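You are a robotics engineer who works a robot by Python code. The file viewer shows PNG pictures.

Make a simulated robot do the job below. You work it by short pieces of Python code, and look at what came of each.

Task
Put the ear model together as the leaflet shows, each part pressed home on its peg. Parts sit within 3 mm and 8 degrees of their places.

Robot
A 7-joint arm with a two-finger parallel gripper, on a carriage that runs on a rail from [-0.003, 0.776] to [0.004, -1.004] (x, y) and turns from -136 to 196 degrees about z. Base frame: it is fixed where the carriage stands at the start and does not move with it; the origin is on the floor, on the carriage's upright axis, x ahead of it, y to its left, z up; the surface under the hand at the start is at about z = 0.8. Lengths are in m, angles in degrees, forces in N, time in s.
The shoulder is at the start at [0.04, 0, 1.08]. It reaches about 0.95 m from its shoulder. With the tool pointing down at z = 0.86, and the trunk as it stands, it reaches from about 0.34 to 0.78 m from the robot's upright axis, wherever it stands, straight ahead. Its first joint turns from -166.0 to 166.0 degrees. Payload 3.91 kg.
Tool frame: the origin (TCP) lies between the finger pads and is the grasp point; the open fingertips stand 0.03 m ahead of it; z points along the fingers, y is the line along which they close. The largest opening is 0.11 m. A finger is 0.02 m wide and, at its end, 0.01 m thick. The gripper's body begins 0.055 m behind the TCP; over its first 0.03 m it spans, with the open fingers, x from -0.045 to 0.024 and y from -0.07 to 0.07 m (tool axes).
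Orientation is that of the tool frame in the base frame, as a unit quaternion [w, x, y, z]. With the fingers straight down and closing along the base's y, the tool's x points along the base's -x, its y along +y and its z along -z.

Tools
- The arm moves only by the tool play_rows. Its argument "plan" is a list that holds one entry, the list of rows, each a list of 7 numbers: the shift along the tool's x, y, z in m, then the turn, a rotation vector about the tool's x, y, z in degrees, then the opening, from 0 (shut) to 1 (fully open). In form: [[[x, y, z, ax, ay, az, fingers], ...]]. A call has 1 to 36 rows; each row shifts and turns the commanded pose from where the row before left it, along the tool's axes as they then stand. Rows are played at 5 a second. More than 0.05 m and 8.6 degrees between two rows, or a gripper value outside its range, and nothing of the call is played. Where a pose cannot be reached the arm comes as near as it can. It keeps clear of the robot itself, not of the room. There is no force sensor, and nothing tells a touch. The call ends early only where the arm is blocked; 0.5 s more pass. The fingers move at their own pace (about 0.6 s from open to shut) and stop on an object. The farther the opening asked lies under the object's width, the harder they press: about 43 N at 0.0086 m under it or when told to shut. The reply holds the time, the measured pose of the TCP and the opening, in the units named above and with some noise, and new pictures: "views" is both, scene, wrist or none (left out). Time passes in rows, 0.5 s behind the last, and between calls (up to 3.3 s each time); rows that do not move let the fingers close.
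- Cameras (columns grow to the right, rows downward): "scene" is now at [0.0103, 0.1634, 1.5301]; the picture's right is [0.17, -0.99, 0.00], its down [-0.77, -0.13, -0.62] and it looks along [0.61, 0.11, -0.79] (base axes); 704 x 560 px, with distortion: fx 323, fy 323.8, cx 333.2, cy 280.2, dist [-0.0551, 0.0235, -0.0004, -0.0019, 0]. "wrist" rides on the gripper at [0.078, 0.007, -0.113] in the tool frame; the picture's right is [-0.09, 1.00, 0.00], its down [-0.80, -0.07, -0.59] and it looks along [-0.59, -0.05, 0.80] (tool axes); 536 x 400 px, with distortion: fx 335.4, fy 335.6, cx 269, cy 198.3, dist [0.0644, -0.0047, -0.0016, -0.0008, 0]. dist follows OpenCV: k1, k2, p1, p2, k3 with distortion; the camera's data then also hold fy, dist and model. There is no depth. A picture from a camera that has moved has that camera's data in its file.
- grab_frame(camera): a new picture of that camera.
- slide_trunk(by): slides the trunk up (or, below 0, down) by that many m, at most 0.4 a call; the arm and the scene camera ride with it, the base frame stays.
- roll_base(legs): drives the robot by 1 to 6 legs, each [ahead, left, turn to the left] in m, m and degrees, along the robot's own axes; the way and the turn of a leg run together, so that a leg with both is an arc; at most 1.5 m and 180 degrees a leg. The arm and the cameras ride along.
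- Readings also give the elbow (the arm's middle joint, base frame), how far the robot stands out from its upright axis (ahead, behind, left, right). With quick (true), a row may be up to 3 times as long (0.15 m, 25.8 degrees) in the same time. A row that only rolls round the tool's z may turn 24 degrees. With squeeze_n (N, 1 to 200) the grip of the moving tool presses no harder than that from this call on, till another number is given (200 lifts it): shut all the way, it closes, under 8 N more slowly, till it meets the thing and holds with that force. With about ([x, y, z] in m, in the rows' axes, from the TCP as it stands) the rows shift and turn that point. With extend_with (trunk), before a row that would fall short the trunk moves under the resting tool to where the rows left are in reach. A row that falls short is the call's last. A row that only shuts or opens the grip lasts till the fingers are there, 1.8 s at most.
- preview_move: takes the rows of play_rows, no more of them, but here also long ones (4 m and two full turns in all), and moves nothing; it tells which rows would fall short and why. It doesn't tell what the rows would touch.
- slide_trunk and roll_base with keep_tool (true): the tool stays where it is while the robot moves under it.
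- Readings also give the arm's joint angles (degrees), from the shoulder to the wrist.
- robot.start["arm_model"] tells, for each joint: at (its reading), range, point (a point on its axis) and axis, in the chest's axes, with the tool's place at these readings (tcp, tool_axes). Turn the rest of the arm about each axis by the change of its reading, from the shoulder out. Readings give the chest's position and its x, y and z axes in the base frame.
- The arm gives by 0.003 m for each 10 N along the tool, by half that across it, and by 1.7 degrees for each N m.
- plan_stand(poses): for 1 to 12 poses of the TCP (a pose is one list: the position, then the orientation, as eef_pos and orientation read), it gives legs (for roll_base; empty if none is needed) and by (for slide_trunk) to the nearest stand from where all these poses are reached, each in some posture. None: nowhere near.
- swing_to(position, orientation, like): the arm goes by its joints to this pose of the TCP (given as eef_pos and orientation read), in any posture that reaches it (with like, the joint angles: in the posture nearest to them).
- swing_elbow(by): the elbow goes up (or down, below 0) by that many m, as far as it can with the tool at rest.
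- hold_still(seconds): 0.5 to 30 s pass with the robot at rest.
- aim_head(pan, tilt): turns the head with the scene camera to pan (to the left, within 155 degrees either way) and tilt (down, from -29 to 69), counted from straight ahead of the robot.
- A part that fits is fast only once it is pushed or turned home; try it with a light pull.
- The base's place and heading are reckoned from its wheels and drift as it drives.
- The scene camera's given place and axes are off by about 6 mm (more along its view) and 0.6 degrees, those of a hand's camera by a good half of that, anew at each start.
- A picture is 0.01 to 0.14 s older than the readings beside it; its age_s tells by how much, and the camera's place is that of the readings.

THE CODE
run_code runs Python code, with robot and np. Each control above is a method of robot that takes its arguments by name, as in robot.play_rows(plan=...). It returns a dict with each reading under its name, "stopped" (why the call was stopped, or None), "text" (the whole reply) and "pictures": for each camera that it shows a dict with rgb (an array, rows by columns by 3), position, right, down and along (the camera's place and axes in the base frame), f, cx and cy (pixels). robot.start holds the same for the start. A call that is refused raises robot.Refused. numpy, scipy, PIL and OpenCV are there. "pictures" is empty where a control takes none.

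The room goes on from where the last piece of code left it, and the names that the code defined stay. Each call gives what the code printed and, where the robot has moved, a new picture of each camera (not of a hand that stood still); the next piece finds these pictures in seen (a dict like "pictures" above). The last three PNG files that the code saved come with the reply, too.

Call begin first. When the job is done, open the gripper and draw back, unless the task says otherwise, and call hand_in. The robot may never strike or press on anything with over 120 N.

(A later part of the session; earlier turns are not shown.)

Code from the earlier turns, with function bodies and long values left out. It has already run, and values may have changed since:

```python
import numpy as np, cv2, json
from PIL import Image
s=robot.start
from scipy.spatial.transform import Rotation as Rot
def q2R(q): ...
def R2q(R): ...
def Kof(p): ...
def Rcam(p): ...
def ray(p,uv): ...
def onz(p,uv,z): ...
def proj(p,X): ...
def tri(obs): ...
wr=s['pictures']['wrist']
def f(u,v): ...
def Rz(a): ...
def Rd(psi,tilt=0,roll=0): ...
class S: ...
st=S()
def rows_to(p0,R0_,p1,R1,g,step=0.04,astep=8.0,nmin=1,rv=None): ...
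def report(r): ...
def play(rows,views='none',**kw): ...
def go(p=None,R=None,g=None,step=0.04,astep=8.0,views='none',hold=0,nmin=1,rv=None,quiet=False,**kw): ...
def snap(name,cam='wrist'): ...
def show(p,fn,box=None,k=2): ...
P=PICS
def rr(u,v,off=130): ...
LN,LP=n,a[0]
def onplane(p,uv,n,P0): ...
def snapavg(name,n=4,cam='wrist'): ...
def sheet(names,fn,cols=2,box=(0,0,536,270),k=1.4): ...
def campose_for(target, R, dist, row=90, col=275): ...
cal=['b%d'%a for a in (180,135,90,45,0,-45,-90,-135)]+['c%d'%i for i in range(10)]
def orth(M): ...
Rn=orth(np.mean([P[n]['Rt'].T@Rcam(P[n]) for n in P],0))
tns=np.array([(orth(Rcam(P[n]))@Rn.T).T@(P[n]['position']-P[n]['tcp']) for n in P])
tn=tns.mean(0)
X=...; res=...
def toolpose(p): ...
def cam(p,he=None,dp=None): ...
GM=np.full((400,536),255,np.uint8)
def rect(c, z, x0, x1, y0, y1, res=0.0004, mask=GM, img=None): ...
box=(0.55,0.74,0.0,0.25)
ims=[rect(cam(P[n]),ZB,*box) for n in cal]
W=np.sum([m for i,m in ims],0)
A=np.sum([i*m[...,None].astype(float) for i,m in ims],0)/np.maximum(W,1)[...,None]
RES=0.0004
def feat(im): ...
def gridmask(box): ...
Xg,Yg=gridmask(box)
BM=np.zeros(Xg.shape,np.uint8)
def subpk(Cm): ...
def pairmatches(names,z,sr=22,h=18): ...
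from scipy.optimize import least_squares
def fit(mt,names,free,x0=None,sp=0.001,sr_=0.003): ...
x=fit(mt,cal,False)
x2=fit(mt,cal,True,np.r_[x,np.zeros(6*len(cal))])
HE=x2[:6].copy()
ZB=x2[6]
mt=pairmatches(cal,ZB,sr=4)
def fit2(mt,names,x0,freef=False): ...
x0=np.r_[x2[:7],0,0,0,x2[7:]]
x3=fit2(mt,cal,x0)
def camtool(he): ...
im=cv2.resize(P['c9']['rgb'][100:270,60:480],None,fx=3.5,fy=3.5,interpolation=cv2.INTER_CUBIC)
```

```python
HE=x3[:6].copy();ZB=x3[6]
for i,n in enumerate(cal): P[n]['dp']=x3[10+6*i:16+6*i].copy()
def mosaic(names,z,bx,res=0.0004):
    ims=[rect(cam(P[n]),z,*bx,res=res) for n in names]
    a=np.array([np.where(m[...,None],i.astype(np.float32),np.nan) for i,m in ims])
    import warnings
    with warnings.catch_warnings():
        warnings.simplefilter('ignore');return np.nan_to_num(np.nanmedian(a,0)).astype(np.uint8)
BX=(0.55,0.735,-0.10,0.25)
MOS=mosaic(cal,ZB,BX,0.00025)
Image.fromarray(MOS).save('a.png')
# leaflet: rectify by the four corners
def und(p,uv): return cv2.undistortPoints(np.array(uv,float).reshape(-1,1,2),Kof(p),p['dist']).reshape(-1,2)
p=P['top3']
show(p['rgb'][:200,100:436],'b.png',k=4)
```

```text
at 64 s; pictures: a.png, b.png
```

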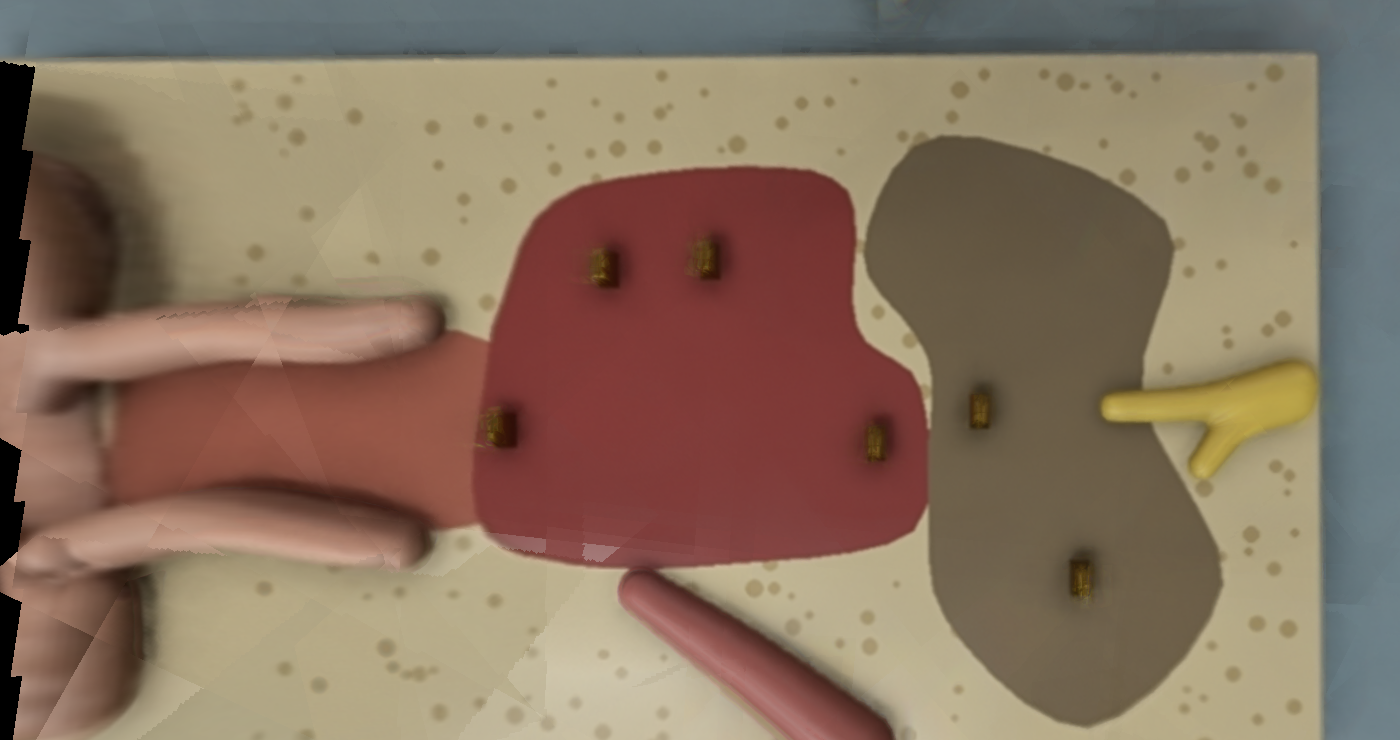

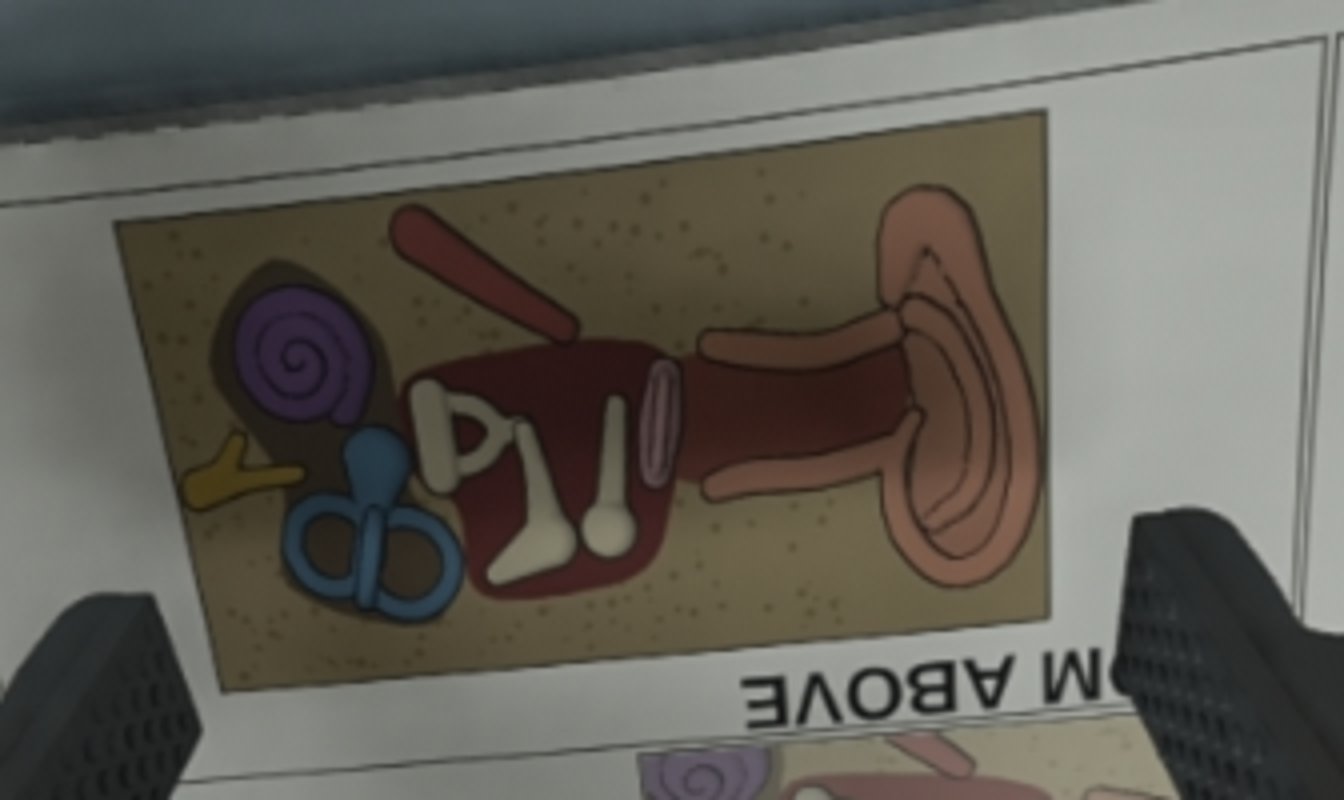

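```python
BX=(0.55,0.76,-0.05,0.25);MR=0.00025
MOS=mosaic(cal,ZB,BX,MR)
mp=np.array([(1317,54),(1087,726),(1223,582),(640,592),(420,320),(408,545),(845,185)],float)-[200,0]
lp=np.array([(222,690),(275,260),(210,355),(568,328),(715,487),(712,345),(482,590)],float)/4+[100-.375,-.375]
H0,_=cv2.findHomography(mp,und(P['top3'],lp))
def warpH(p,H,shape,key='rgbf'):
    jj,ii=np.meshgrid(np.arange(shape[1]),np.arange(shape[0]))
    q=np.stack([jj,ii,np.ones_like(ii)],-1)@H.T;a=q[...,0]/q[...,2];b=q[...,1]/q[...,2]
    k1,k2,p1,p2,k3=p['dist'];r2=a*a+b*b;f_=1+k1*r2+k2*r2*r2
    u=(p['f']*(a*f_+2*p1*a*b+p2*(r2+2*a*a))+p['cx']).astype(np.float32);v=(p['fy']*(b*f_+p1*(r2+2*b*b)+2*p2*a*b)+p['cy']).astype(np.float32)
    return cv2.remap(p[key],u,v,cv2.INTER_LANCZOS4)
def feat2(im,s=2.5):
    g=np.log(np.maximum(im.astype(np.float32),0)+10)[...,1];return cv2.GaussianBlur(g,(0,0),s)-cv2.GaussianBlur(g,(0,0),12)
LM=np.zeros(MOS.shape[:2],np.uint8)
for poly in ([(20,70),(640,70),(640,175),(360,180),(300,290),(20,280)],[(20,590),(400,590),(540,760),(20,760)],[(900,65),(1100,65),(1100,340),(985,340),(985,200)],[(1020,500),(1105,440),(1105,790),(730,790),(730,700),(900,700),(1020,620)],[(640,65),(900,65),(900,130),(640,130)],[(540,560),(700,545),(730,700),(700,700)]):
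    cv2.fillPoly(LM,[np.array(poly)],255)
def ecc(tmpl,img,mask,mode=cv2.MOTION_HOMOGRAPHY):
    Wm=np.eye(3,dtype=np.float32)
    cc,Wm=cv2.findTransformECC(tmpl,img,Wm,mode,(3,200,1e-7),mask,1);return cc,Wm.astype(float)
H=H0.copy()
for sg in (6,4,2.5,2.5):
    L=warpH(P['top3'],H,MOS.shape);cc,Wm=ecc(feat2(MOS,sg),feat2(L,sg),LM);H=H@Wm;print(cc)
L3=warpH(P['top3'],H,MOS.shape);Hs={'top3':H};Ls=[L3]
full=np.zeros(MOS.shape[:2],np.uint8);full[40:800,150:1130]=255
for n in ('top0','top1','top2','leaf5'):
    # start from the geometry of the leaflet's plane
    g=np.array([(200,100),(1100,100),(1100,750),(200,750)],float)
    q=cv2.perspectiveTransform(g[None],H)[0];c3=cam(P['top3']);d=np.c_[q,np.ones(4)]@Rcam(c3).T
    X=c3['position']+d*(((LP-c3['position'])@LN)/(d@LN))[:,None]
    cn=cam(P[n]);Xc=(X-cn['position'])@Rcam(cn);Hn,_=cv2.findHomography(g,Xc[:,:2]/Xc[:,2:])
    for sg in (8,4,2.5):
        L=warpH(P[n],Hn,MOS.shape);cc,Wm=ecc(feat2(L3,sg),feat2(L,sg),full);Hn=Hn@Wm
    print(n,cc);Hs[n]=Hn;Ls.append(warpH(P[n],Hn,MOS.shape))
LF=np.mean(Ls[:4],0);LF=np.clip((LF+0.8*(LF-cv2.GaussianBlur(LF,(0,0),4)))*1.7,0,255).astype(np.uint8)
Image.fromarray(LF).save('a.png');Image.fromarray((LF*0.5+MOS*0.5).astype(np.uint8)).save('b.png')
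```

```text
0.8139325704313085
0.9280449814770503
0.9098481427560232
0.9266910937710353
Traceback (most recent call last):
  File "code16", line 33, in <module>
    L=warpH(P[n],Hn,MOS.shape);cc,Wm=ecc(feat2(L3,sg),feat2(L,sg),full);Hn=Hn@Wm
                                     ~~~^^^^^^^^^^^^^^^^^^^^^^^^^^^^^^^
  File "code16", line 20, in ecc
    cc,Wm=cv2.findTransformECC(tmpl,img,Wm,mode,(3,200,1e-7),mask,1);return cc,Wm.astype(float)
          ~~~~~~~~~~~~~~~~~~~~^^^^^^^^^^^^^^^^^^^^^^^^^^^^^^^^^^^^^^
cv2.error: OpenCV(4.12.0) /io/opencv/modules/video/src/ecc.cpp:589: error: (-7:Iterations do not converge) The algorithm stopped before its convergence. The correlation is going to be minimized. Images may be uncorrelated or non-overlapped in function 'findTransformECC'
at 64 s; pictures: none, as the robot has not moved
```

```python
Ls=[L3]
for n in ('top0','top1','top2','leaf5'):
    g=np.array([(200,100),(1100,100),(1100,750),(200,750)],float)
    q=cv2.perspectiveTransform(g[None],H)[0];c3=cam(P['top3']);d=np.c_[q,np.ones(4)]@Rcam(c3).T
    X=c3['position']+d*(((LP-c3['position'])@LN)/(d@LN))[:,None]
    cn=cam(P[n]);Xc=(X-cn['position'])@Rcam(cn);Hn,_=cv2.findHomography(g,Xc[:,:2]/Xc[:,2:])
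    L=warpH(P[n],Hn,MOS.shape)
    Cm=cv2.matchTemplate(feat2(L,4),feat2(L3,4)[150:650,300:1000],cv2.TM_CCOEFF_NORMED);_,mx,_,(j,i)=cv2.minMaxLoc(Cm);print(n,mx,j-300,i-150)
    Hn=Hn@np.array([[1,0,j-300],[0,1,i-150],[0,0,1.]])
    for sg in (6,4,2.5):
        L=warpH(P[n],Hn,MOS.shape);cc,Wm=ecc(feat2(L3,sg),feat2(L,sg),full);Hn=Hn@Wm
    print(n,cc);Hs[n]=Hn;Ls.append(warpH(P[n],Hn,MOS.shape))
LF=np.mean(Ls[:4],0);LF=np.clip((LF+0.8*(LF-cv2.GaussianBlur(LF,(0,0),4)))*1.7,0,255).astype(np.uint8)
Image.fromarray(LF).save('a.png');Image.fromarray((LF*0.5+MOS*0.5).astype(np.uint8)).save('b.png')
```

```text
top0 0.9706057906150818 20 -13
top0 0.9804800318915482
top1 0.9688617587089539 16 -16
top1 0.9805215261985238
top2 0.9740803241729736 15 -5
top2 0.9822930615659904
leaf5 0.9769641757011414 23 -25
leaf5 0.8431758381669537
at 64 s; pictures: a.png, b.png
```

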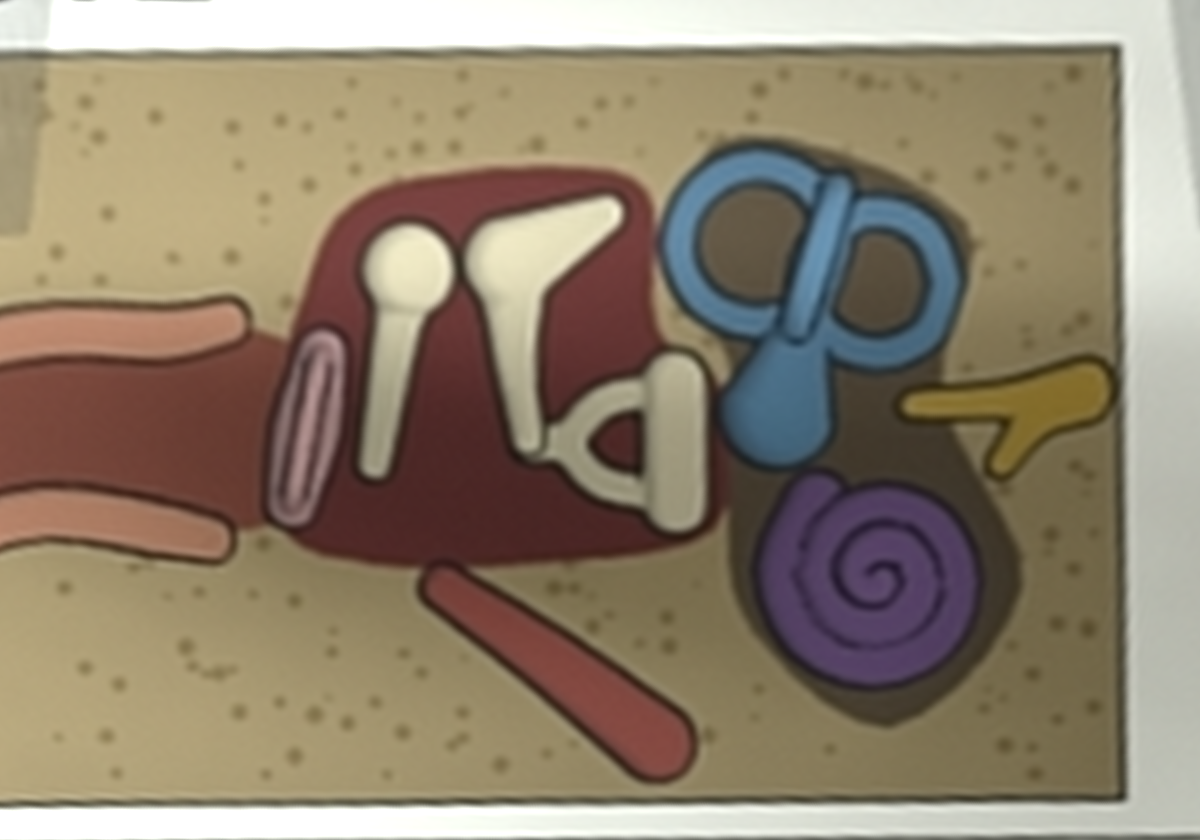

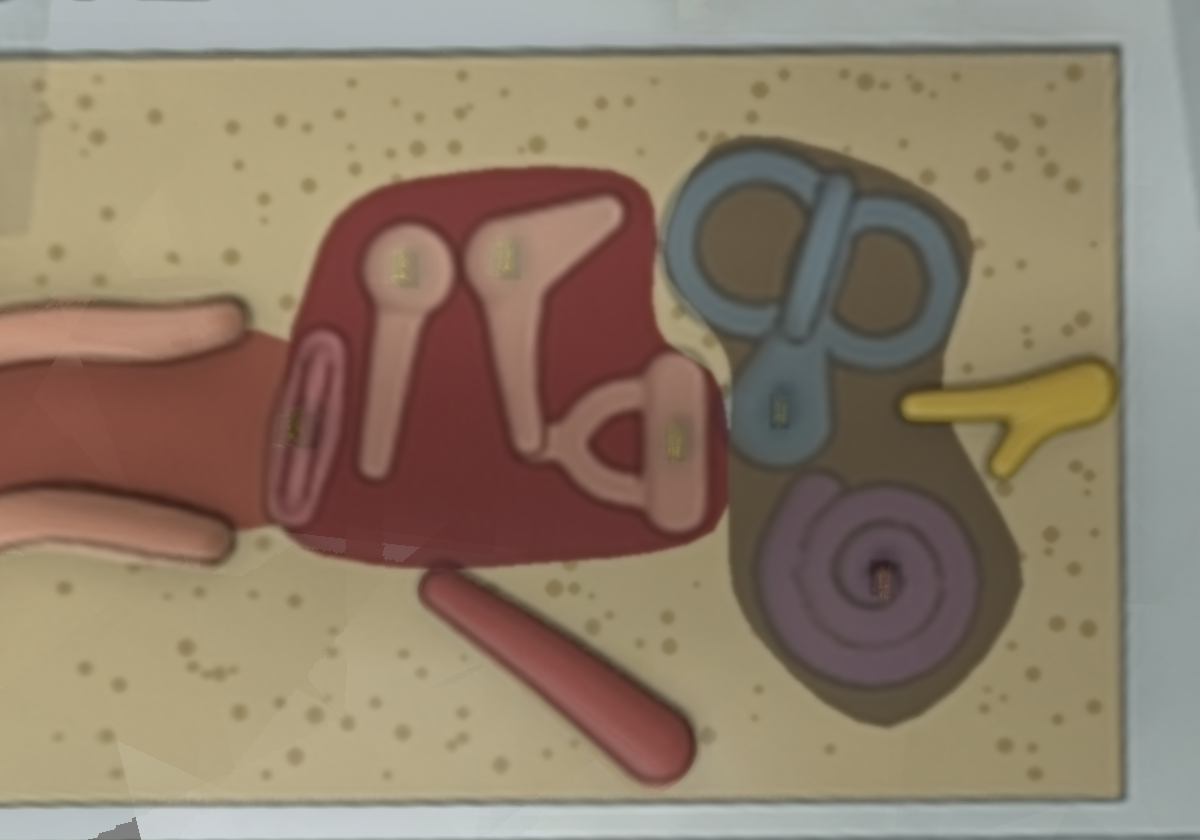

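```python
def m2w(j,i): return np.array([BX[0]+i*MR,BX[2]+j*MR])
def w2m(x,y): return np.array([(y-BX[2])/MR,(x-BX[0])/MR])
PEG={'malleus':m2w(406,268),'incus':m2w(508,260),'drum':m2w(304,428),'stapes':m2w(677,442),'canals':m2w(780,410),'cochlea':m2w(881,577)}
rows=[]
for n in ('stapes','canals','cochlea'):
    r_=[]
    for h in (0,0.002,0.004,0.005,0.006,0.007,0.008):
        x,y=PEG[n];r_.append(mosaic(cal,ZB+h,(x-0.01,x+0.00995,y-0.01,y+0.00995),0.0001))
    rows.append(np.hstack(r_))
Image.fromarray(np.clip(np.vstack(rows)*1.5,0,255).astype(np.uint8)).save('a.png')
def crops(names,X,half=20,k=6,cols=6,draw=None):
    out=[]
    for n in names:
        c=cam(P[n]);u,v=proj(c,X)[0];u0,v0=int(round(u))-half,int(round(v))-half
        if not(0<=u<536 and 0<=v<400): continue
        im=cv2.copyMakeBorder(c['rgb'],200,200,200,200,cv2.BORDER_CONSTANT)[v0+200:v0+200+2*half,u0+200:u0+200+2*half]
        im=cv2.resize(im,None,fx=k,fy=k,interpolation=cv2.INTER_CUBIC)
        if draw is not None:
            for pl,col in draw(c):
                q=(proj(c,pl)-[u0,v0]+0.5)*k-0.5
                cv2.polylines(im,[np.round(q*16).astype(np.int32)],False,col,1,cv2.LINE_AA,4)
        cv2.putText(im,n,(2,12),0,0.45,(255,255,255));out.append(im)
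    while len(out)%cols: out.append(np.zeros_like(out[0]))
    return np.vstack([np.hstack(out[i:i+cols]) for i in range(0,len(out),cols)])
Image.fromarray(crops(cal,np.r_[PEG['stapes'],ZB+0.003])).save('b.png')
```

```text
at 64 s; pictures: a.png, b.png
```

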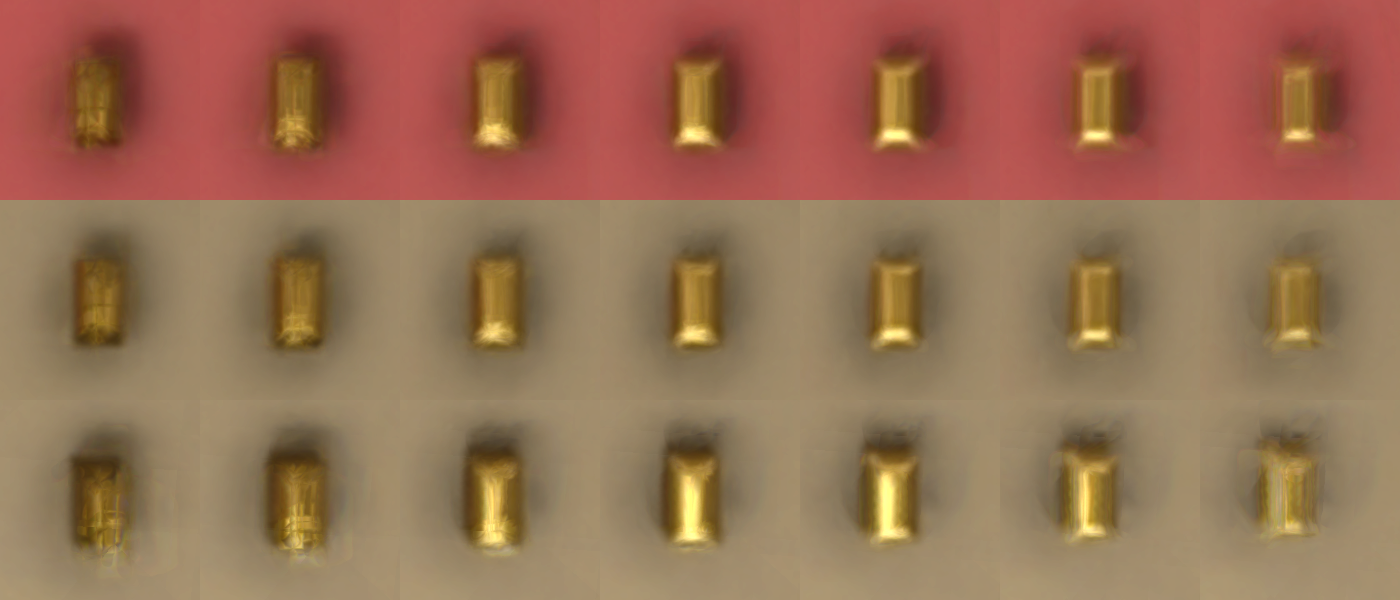

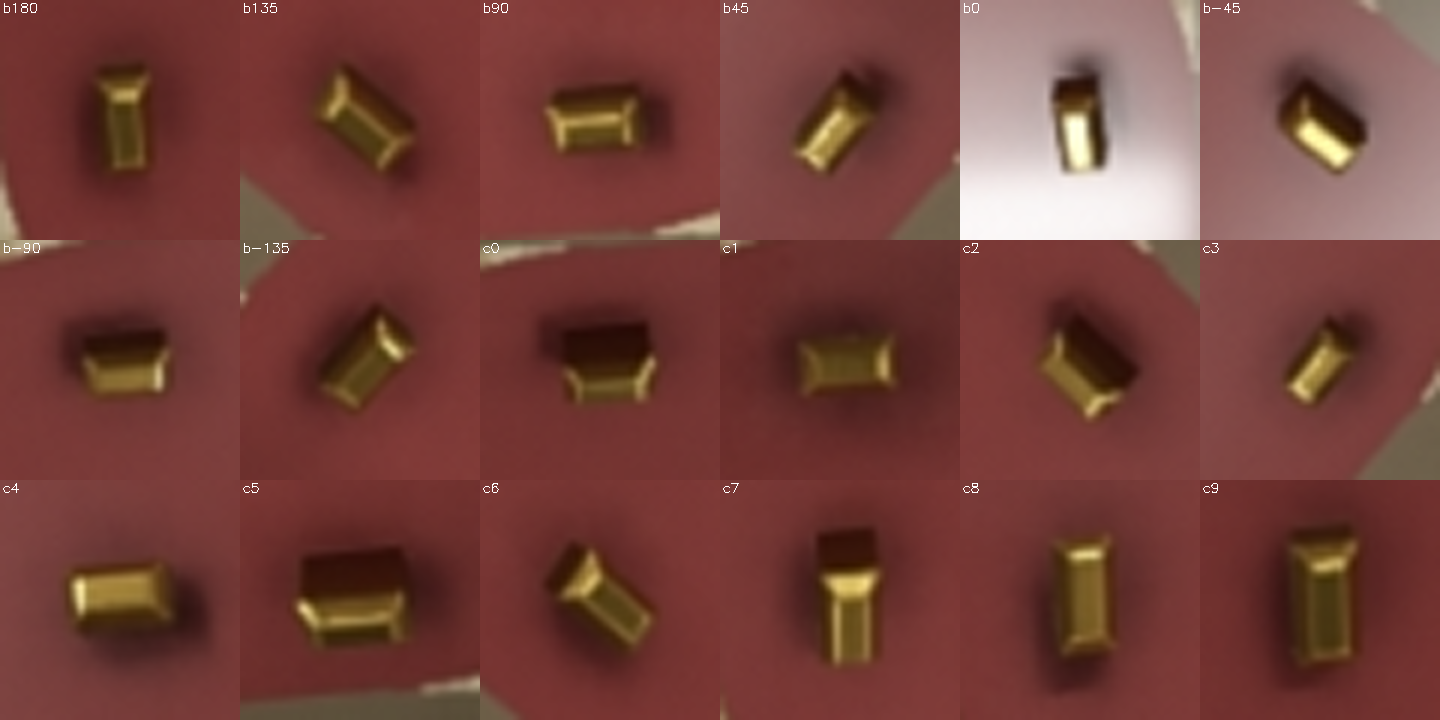

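```python
BA=0.35
def pegverts(xy,a=0.0045,b=0.0025,h1=0.005,h2=0.007,ch=0.0012):
    V=[]
    for z,d in ((0,0),(h1,0),(h2,ch)):
        V+=[(sx*(a-d),sy*(b-d),z) for sx,sy in ((1,1),(-1,1),(-1,-1),(1,-1))]
    return np.array(V)@Rz(BA).T+np.r_[xy,ZB]
def samp(im,uv):
    uv=np.asarray(uv,np.float32).reshape(-1,2)
    from scipy.ndimage import map_coordinates
    if im.ndim==2: return map_coordinates(im,[uv[:,1],uv[:,0]],order=1,mode='nearest')
    return np.stack([map_coordinates(im[...,k],[uv[:,1],uv[:,0]],order=1,mode='nearest') for k in range(im.shape[2])],-1)
from scipy.optimize import minimize
CC={n:cam(P[n]) for n in cal}
BL={n:np.log(cv2.GaussianBlur(P[n]['rgbf'][...,2],(0,0),0.5)+15) for n in cal}
GMe=cv2.erode(GM,np.ones((17,17)),borderValue=0)
def pegscore(xy,names,**kw):
    sc=0
    for n in names:
        uv=proj(CC[n],pegverts(xy,**kw));h=cv2.convexHull(uv.astype(np.float32))[:,0].astype(float);ce=h.mean(0)
        for i in range(len(h)):
            a,b=h[i],h[(i+1)%len(h)];L=np.linalg.norm(b-a)
            if L<1e-6: continue
            nn=np.array([b[1]-a[1],a[0]-b[0]])/L
            if nn@(a-ce)<0: nn=-nn
            q=a+(b-a)*np.linspace(0.1,0.9,5)[:,None]
            sc+=L*np.mean(samp(BL[n],q+nn*0.8)-samp(BL[n],q-nn*0.8))
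    return sc/len(names)
vis={}
for k in PEG:
    vis[k]=[n for n in cal if (lambda uv:0<=uv[0]<535 and 0<=uv[1]<399 and GMe[int(uv[1]),int(uv[0])]>0)(proj(CC[n],np.r_[PEG[k],ZB+.003])[0])]
    o=minimize(lambda d:-pegscore(PEG[k]+d*1e-3,vis[k]),[0,0],method='Nelder-Mead',options=dict(xatol=0.02,fatol=1e-3,initial_simplex=[[0,0],[.5,0],[0,.5]]))
    PEG[k]=PEG[k]+o.x*1e-3;print(k,len(vis[k]),o.x,PEG[k],o.fun)
o=minimize(lambda d:-sum(pegscore(PEG[k],vis[k],a=d[0]*1e-3,b=d[1]*1e-3,h1=d[2]*1e-3,h2=d[3]*1e-3,ch=d[4]*1e-3) for k in ('stapes','canals')),[4.5,2.5,5,7,1.2],method='Nelder-Mead',options=dict(xatol=0.03,fatol=1e-2));print(o.x)
def pegdraw(k):
    V=pegverts(PEG[k]);return lambda c:[(V[[0,1,2,3,0]],(0,255,255)),(V[[8,9,10,11,8]],(0,255,0))]
Image.fromarray(np.vstack([crops(vis[k][::max(1,len(vis[k])//6)][:6],np.r_[PEG[k],ZB+0.003],draw=pegdraw(k)) for k in PEG])).save('a.png')
```

```text
malleus 9 [0.7397 0.5348] [0.6177 0.052 ] -12.95572789235873
incus 11 [0.5465 0.3387] [0.6155 0.0773] -12.67372686299862
drum 8 [0.2229 0.5764] [0.6572 0.0266] -17.631352467813556
stapes 18 [ 0.1013 -0.3771] [0.6606 0.1189] -12.606512805356166
canals 18 [ 0.1334 -0.2875] [0.6526 0.1447] -19.05225252667095
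cochlea 14 [ 0.0081 -0.5865] [0.6943 0.1697] -22.722134561554665
[4.6494 2.4257 6.2305 5.6573 1.282 ]
at 64 s; pictures: a.png
```

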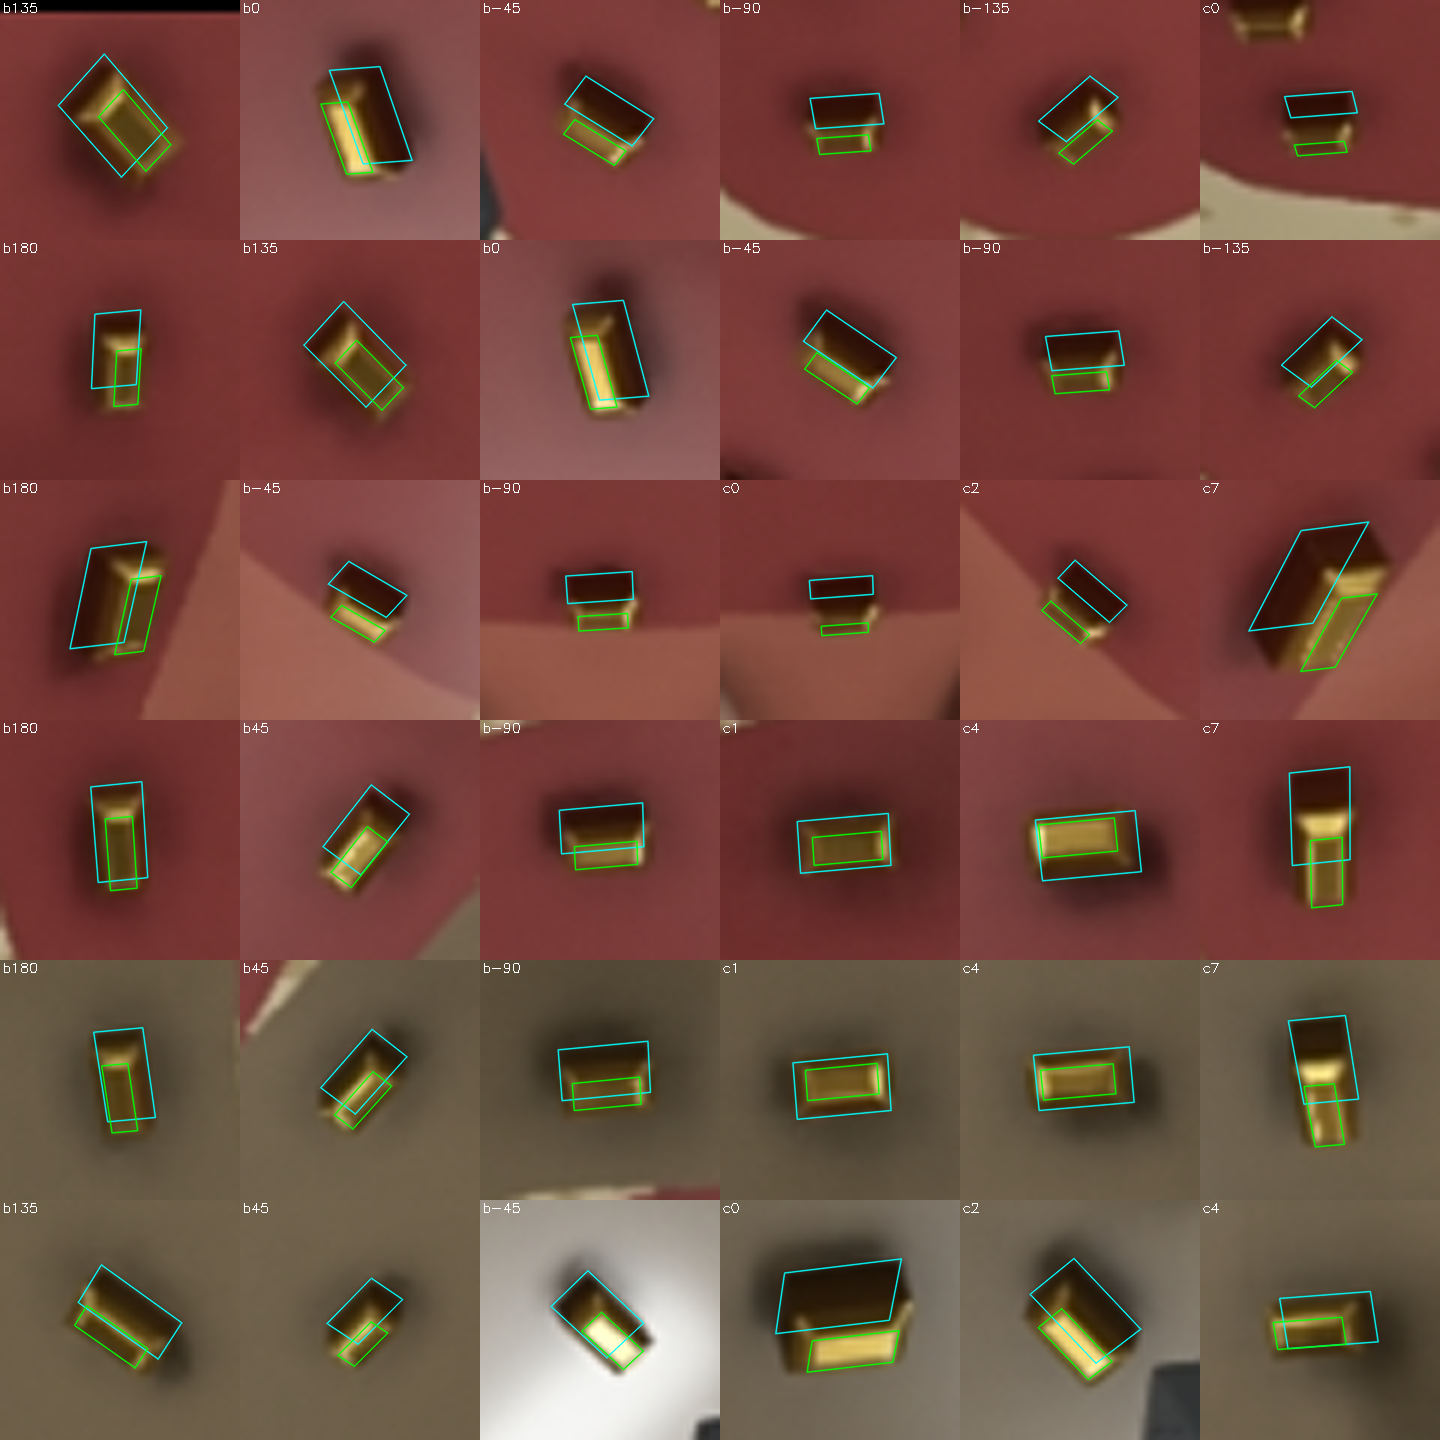

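```python
def check(p,R,g=None):
    r=robot.preview_move(plan=[rows_to(st.p,st.R,np.array(p,float),R,st.g if g is None else g,step=0.05,astep=8.5)[:36]]);return r['text']
def survey(tag,T,views,row=90):
    out=[]
    for i,(psi,ti,ro,d) in enumerate(views):
        R=Rd(psi,ti,ro);p=campose_for(T,R,d,row=row)
        t=check(p,R)
        if 'every row is in reach' not in t: print('skip',psi,ti,t[:200]);continue
        r=go(p,R,hold=4,quiet=True);n='%s%d'%(tag,i);snapavg(n,3);out.append(n)
        print(n,p,r['joint angles'],r['elbow'])
    return out
go([0.62,0.22,0.94],Rd(180))
co=survey('co',[0.625,0.33,0.81],[(180,0,0,0.21),(180,-25,0,0.21),(120,15,0,0.21),(90,-30,0,0.21),(45,0,0,0.21),(0,15,0,0.21),(-45,0,0,0.21),(-90,-25,0,0.21),(-90,15,0,0.21)])
sheet(co,'a.png',cols=3,k=1.0)
```

```text
t 64.7 pos [0.6202 0.2227 0.9402] err mm [0.2 2.7 0.2] rot err [0. 0. 0.] w 0.1101 j [-3.8, 49.6, 28.8, 77.7, -25.3, 59.1, -142.9] stopped None
co0 [0.6145 0.3345 0.8958] [-16.4, 59.8, 27.5, 64.6, -27.0, 61.6, -135.2] [0.3662, 0.1147, 1.2413]
skip 180 -25 would fall short: row 3 (row 3: the arm is stretched; short by 0.011 m and 7.0 degrees; no clear posture reaches the last pose from here; it does with the tool turned by [19.0, -21.0, -9.0] degrees ab
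co2 [0.6127 0.3603 0.8902] [-33.1, 60.7, 7.6, 59.2, -24.0, 64.4, -71.6] [0.3281, 0.1942, 1.2327]
co3 [0.6295 0.2962 0.8896] [-0.8, 56.6, 29.2, 78.6, 7.4, 39.9, -79.3] [0.3738, 0.021, 1.2606]
co4 [0.6356 0.3342 0.8958] [-30.7, 59.8, -2.6, 58.5, 2.3, 61.8, -16.7] [0.3388, 0.1773, 1.2393]
STOPPED t: 76.2
eef_pos: [0.6564, 0.3281, 0.9113]
orientation: [-0.121, -0.011, 0.993, 0.002]
gripper_width: 0.1101
joint angles: [-27.0, 79.9, -6.0, 16.3, 12.0, 96.4, 24.1]
elbow: [0.3794, 0.1695, 1.1108]
joints allow a turn about the tool's z of: [150.0, -200.0]
trunk travel left (down, up): [-0.526, 0.064]
robot x, y, heading: [-0.0009, 0.0004, -0.1]
stands out: [0.765, 0.209, 0.986, 1.215]
chest position: [-0.0014, -0.0, 1.0821]
chest axes: [[1.0, 0.0, 0.0009], [0.0, 1.0, 0.0005], [-0.0009, -0.0005, 1.0]]
head pan, tilt: [9.8, 51.8]
stopped in row 8: the arm was blocked; the commanded pose is now the measured one
t 76.2 pos [0.6564 0.3281 0.9113] err mm [-0.9  2.6 21.1] rot err [ 0.39 -1.11  1.22] w 0.1101 j [-27.0, 79.9, -6.0, 16.3, 12.0, 96.4, 24.1] stopped stopped in row 8: the arm was blocked; the commanded pose is now the measured one
Traceback (most recent call last):
  File "code20", line 14, in <module>
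    co=survey('co',[0.625,0.33,0.81],[(180,0,0,0.21),(180,-25,0,0.21),(120,15,0,0.21),(90,-30,0,0.21),(45,0,0,0.21),(0,15,0,0.21),(-45,0,0,0.21),(-90,-25,0,0.21),(-90,15,0,0.21)])
  File "code20", line 10, in survey
    r=go(p,R,hold=4,quiet=True);n='%s%d'%(tag,i);snapavg(n,3);out.append(n)
  File "code3", line 42, in go
    raise RuntimeError('stopped')
RuntimeError: stopped
at 76 s; pictures: scene, wrist
```

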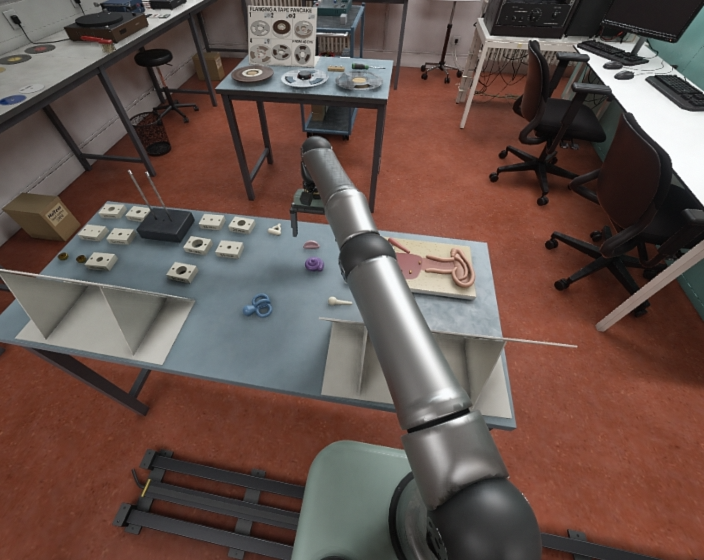

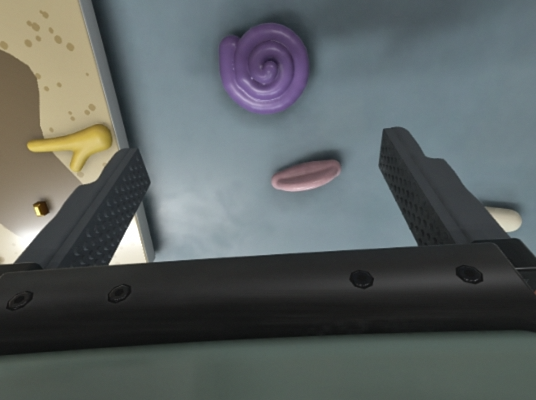

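```python
r=go([0.60,0.31,0.94],Rd(0),step=0.02,astep=4,hold=2);print(r['elbow'],r['chest position'])
p=snap('sc1','scene')
a=s['pictures']['scene']['rgb'][300:430,300:600];b=p['rgb'][300:430,300:600]
print(p['position'],s['pictures']['scene']['position'])
show(np.vstack([a,b]),'a.png',k=4)
```

```text
t 77.8 pos [0.5999 0.3102 0.9398] err mm [-0.1  0.2 -0.2] rot err [ 0.23  0.11 -0.11] w 0.1101 j [-34.3, 49.7, -9.5, 72.0, 8.6, 58.9, 23.7] stopped None
[0.3012, 0.1711, 1.2966] [0.0011, 0.0013, 1.082]
[0.0101 0.1633 1.5313] [0.0103 0.1634 1.5301]
at 78 s; pictures: scene, wrist, a.png
```

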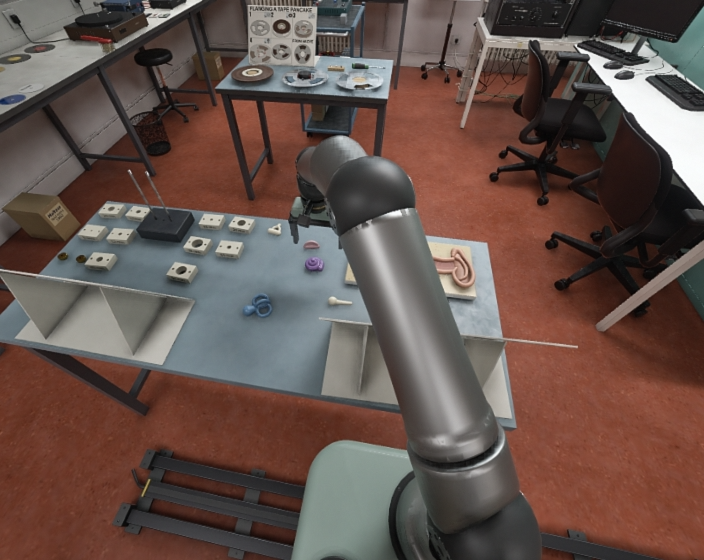

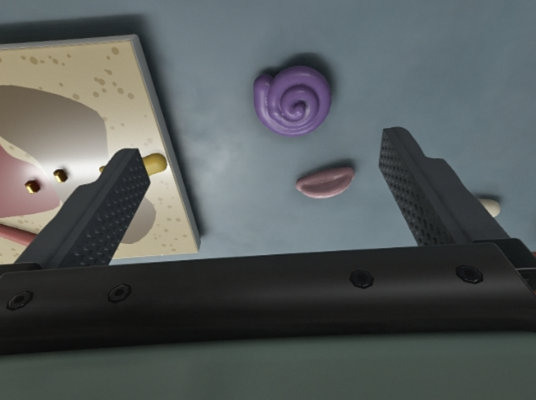

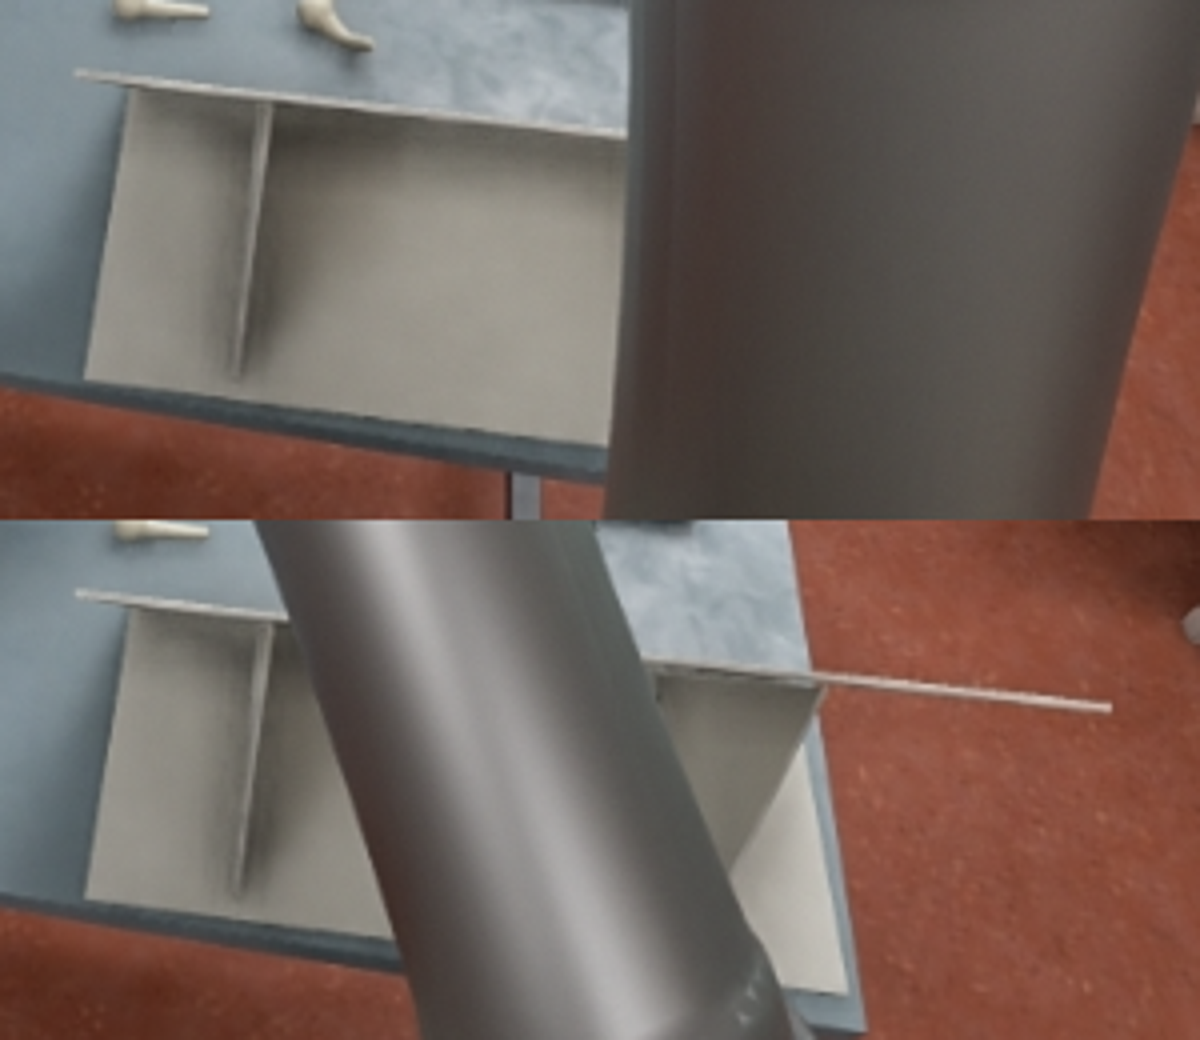

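```python
sc=s['pictures']['scene']
print('own stand top ends at z=1.067',onz(sc,[(319,318),(578,346)],1.067))
print('left stand base',onz(sc,[(162,364),(193,301),(14,338)],0.80))
for z in (0.9,0.95,1.0,1.07): print(z,onz(sc,[(193,301),(0,270)],z))
show(sc['rgb'][240:400,0:240],'a.png',k=5)
def elbow_pred(p,R):
    ch=np.array(st.last['chest position']);ax=np.array(st.last['chest axes'])
    sh=ch+0.04*ax[0];wc=np.array(p)-0.205*R[:,2];d=wc-sh;D=np.linalg.norm(d)
    L1,L2=0.382,0.362
    a=np.arccos(np.clip((L1*L1+D*D-L2*L2)/(2*L1*D),-1,1));el=np.arcsin(d[2]/D)+a
    h=d[:2]/np.linalg.norm(d[:2]);return sh,sh+L1*np.r_[h*np.cos(el),np.sin(el)],wc,D
for n in ('co0','co2','co3','co4'): print(n,elbow_pred(*P[n]['cmd'])[1::2])
print(elbow_pred([0.6564,0.3281,0.9113],q2R([-0.121,-0.011,0.993,0.002]))[1::2])
```

```text
own stand top ends at z=1.067 [[ 0.2862  0.2351  1.067 ]
 [ 0.3036 -0.1873  1.067 ]]
left stand base [[0.2522 0.6248 0.8   ]
 [0.4386 0.6295 0.8   ]
 [0.2489 1.0402 0.8   ]]
0.9 [[0.38   0.5656 0.9   ]
 [0.3835 1.1117 0.9   ]]
0.95 [[0.3506 0.5337 0.95  ]
 [0.3539 1.0365 0.95  ]]
1.0 [[0.3213 0.5018 1.    ]
 [0.3243 0.9612 1.    ]]
1.07 [[0.2802 0.4571 1.07  ]
 [0.2828 0.8559 1.07  ]]
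co0 (array([0.3334, 0.1711, 1.2599]), np.float64(0.6634621462682911))
co2 (array([0.3213, 0.2095, 1.2371]), np.float64(0.6790587603234429))
co3 (array([0.3514, 0.1028, 1.2803]), np.float64(0.6192251998036162))
co4 (array([0.3443, 0.1711, 1.2407]), np.float64(0.6816330423220217))
(array([0.3812, 0.1684, 1.1301]), np.float64(0.7409628205292291))
at 78 s; pictures: a.png
```

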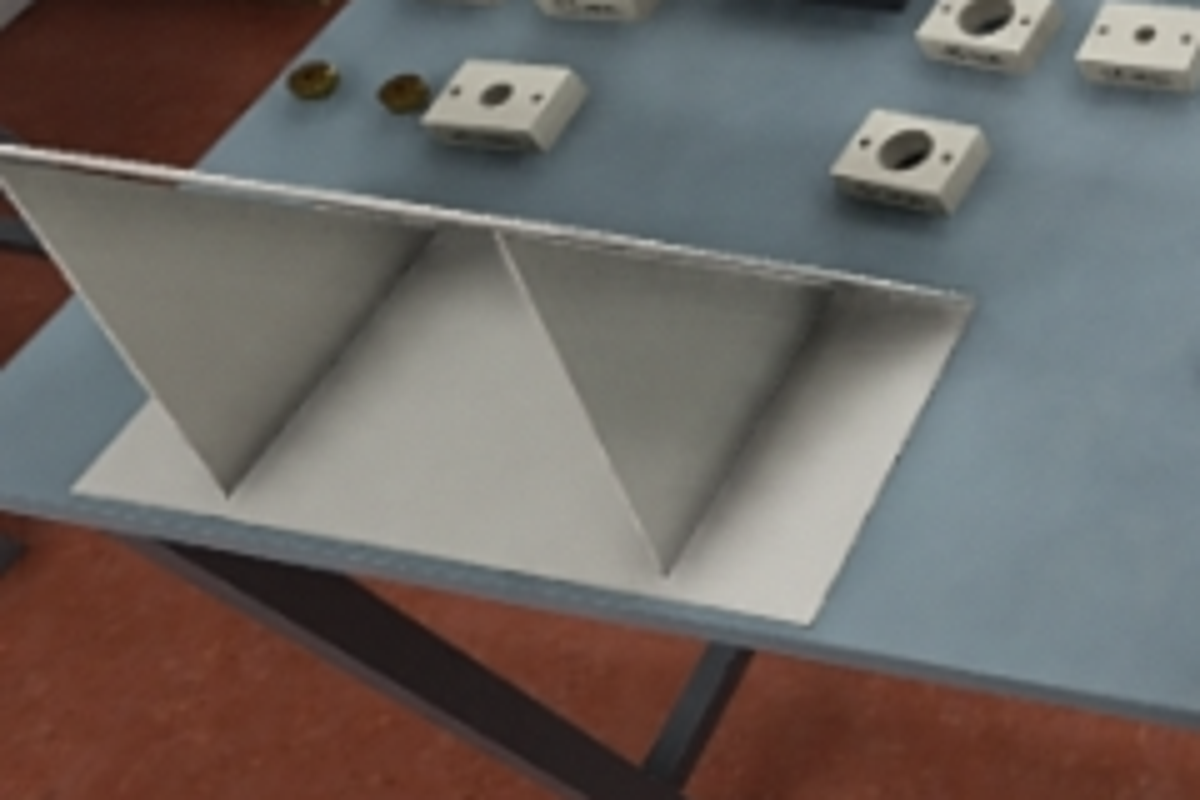

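```python
def quadpts(a,b,c,d,n=25):
    u=np.linspace(0,1,n);U,V=[x.reshape(-1,1) for x in np.meshgrid(u,u)]
    a,b,c,d=map(np.array,(a,b,c,d));return (a*(1-U)+b*U)*(1-V)+(d*(1-U)+c*U)*V
OBST=np.vstack([quadpts((0.438,0.245,0.80),(0.458,-0.18,0.80),(0.304,-0.187,1.07),(0.286,0.24,1.07),40),
                quadpts((0.44,0.62,0.80),(0.44,1.05,0.80),(0.28,1.05,1.07),(0.28,0.62,1.07))])
def segd(a,b,Q):
    t=np.clip((Q-a)@(b-a)/((b-a)@(b-a)),0,1);return np.linalg.norm(Q-(a+t[:,None]*(b-a)),axis=1).min()
def boxd(p,R,lo,hi,Q):
    q=(Q-p)@R;return np.linalg.norm(np.maximum(0,np.maximum(np.array(lo)-q,q-np.array(hi))),axis=1).min()
def clear(p,R):
    sh,el,wc,D=elbow_pred(p,R);el=el-[0,0,0.025]
    return dict(upper=segd(sh,el,OBST)-0.07,fore=segd(el,wc,OBST)-0.06,wrist=segd(wc,p-0.11*R[:,2],OBST)-0.055,
      hand=min(boxd(p,R,(-0.045,-0.085,-0.13),(0.035,0.085,-0.05),OBST),boxd(p,R,(-0.012,-0.075,-0.055),(0.012,0.075,0.03),OBST)),camera=boxd(p,R,(0.03,-0.025,-0.15),(0.11,0.035,-0.09),OBST)),D
_go=go
def go(p=None,R=None,**kw):
    p1=st.p.copy() if p is None else np.array(p,float);R1=st.R if R is None else R
    rv=Rot.from_matrix(st.R.T@R1).as_rotvec()
    for t in np.linspace(0.125,1,8):
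        c,D=clear(st.p+(p1-st.p)*t,st.R@Rot.from_rotvec(rv*t).as_matrix())
        if min(c.values())<0.02 or D>0.732: raise ValueError('too close %s D=%.3f t=%.2f'%({k:round(v,3) for k,v in c.items()},D,t))
    return _go(p,R,**kw)
def resync(r):
    st.last=r;st.p=np.array(r['eef_pos']);st.R=q2R(r['orientation'])
r=robot.roll_base(legs=[[0,0.36,0]],keep_tool=True);print(r['text']);st.last=r
r=go(hold=1)
```

```text
t: 85.2
eef_pos: [0.6019, 0.301, 0.9385]
orientation: [-0.001, 0.003, 1.0, 0.002]
gripper_width: 0.1101
joint angles: [-1.6, 39.4, -9.5, 92.1, 8.1, 49.3, -11.1]
elbow: [0.3079, 0.3516, 1.3495]
trunk travel left (down, up): [-0.526, 0.064]
robot x, y, heading: [0.0002, 0.3518, -0.4]
stands out: [0.655, 0.209, 0.634, 1.568]
chest position: [-0.0018, 0.3529, 1.0811]
chest axes: [[1.0, -0.0046, 0.0], [0.0046, 1.0, -0.0004], [0.0, 0.0004, 1.0]]
head pan, tilt: [9.8, 51.8]
t 85.7 pos [0.5997 0.2997 0.9389] err mm [ -0.3 -10.3  -1.1] rot err [ 0.23  0.11 -0.34] w 0.1101 j [-1.6, 39.4, -9.5, 92.1, 8.1, 49.3, -11.1] stopped None
at 86 s; pictures: scene, wrist
```

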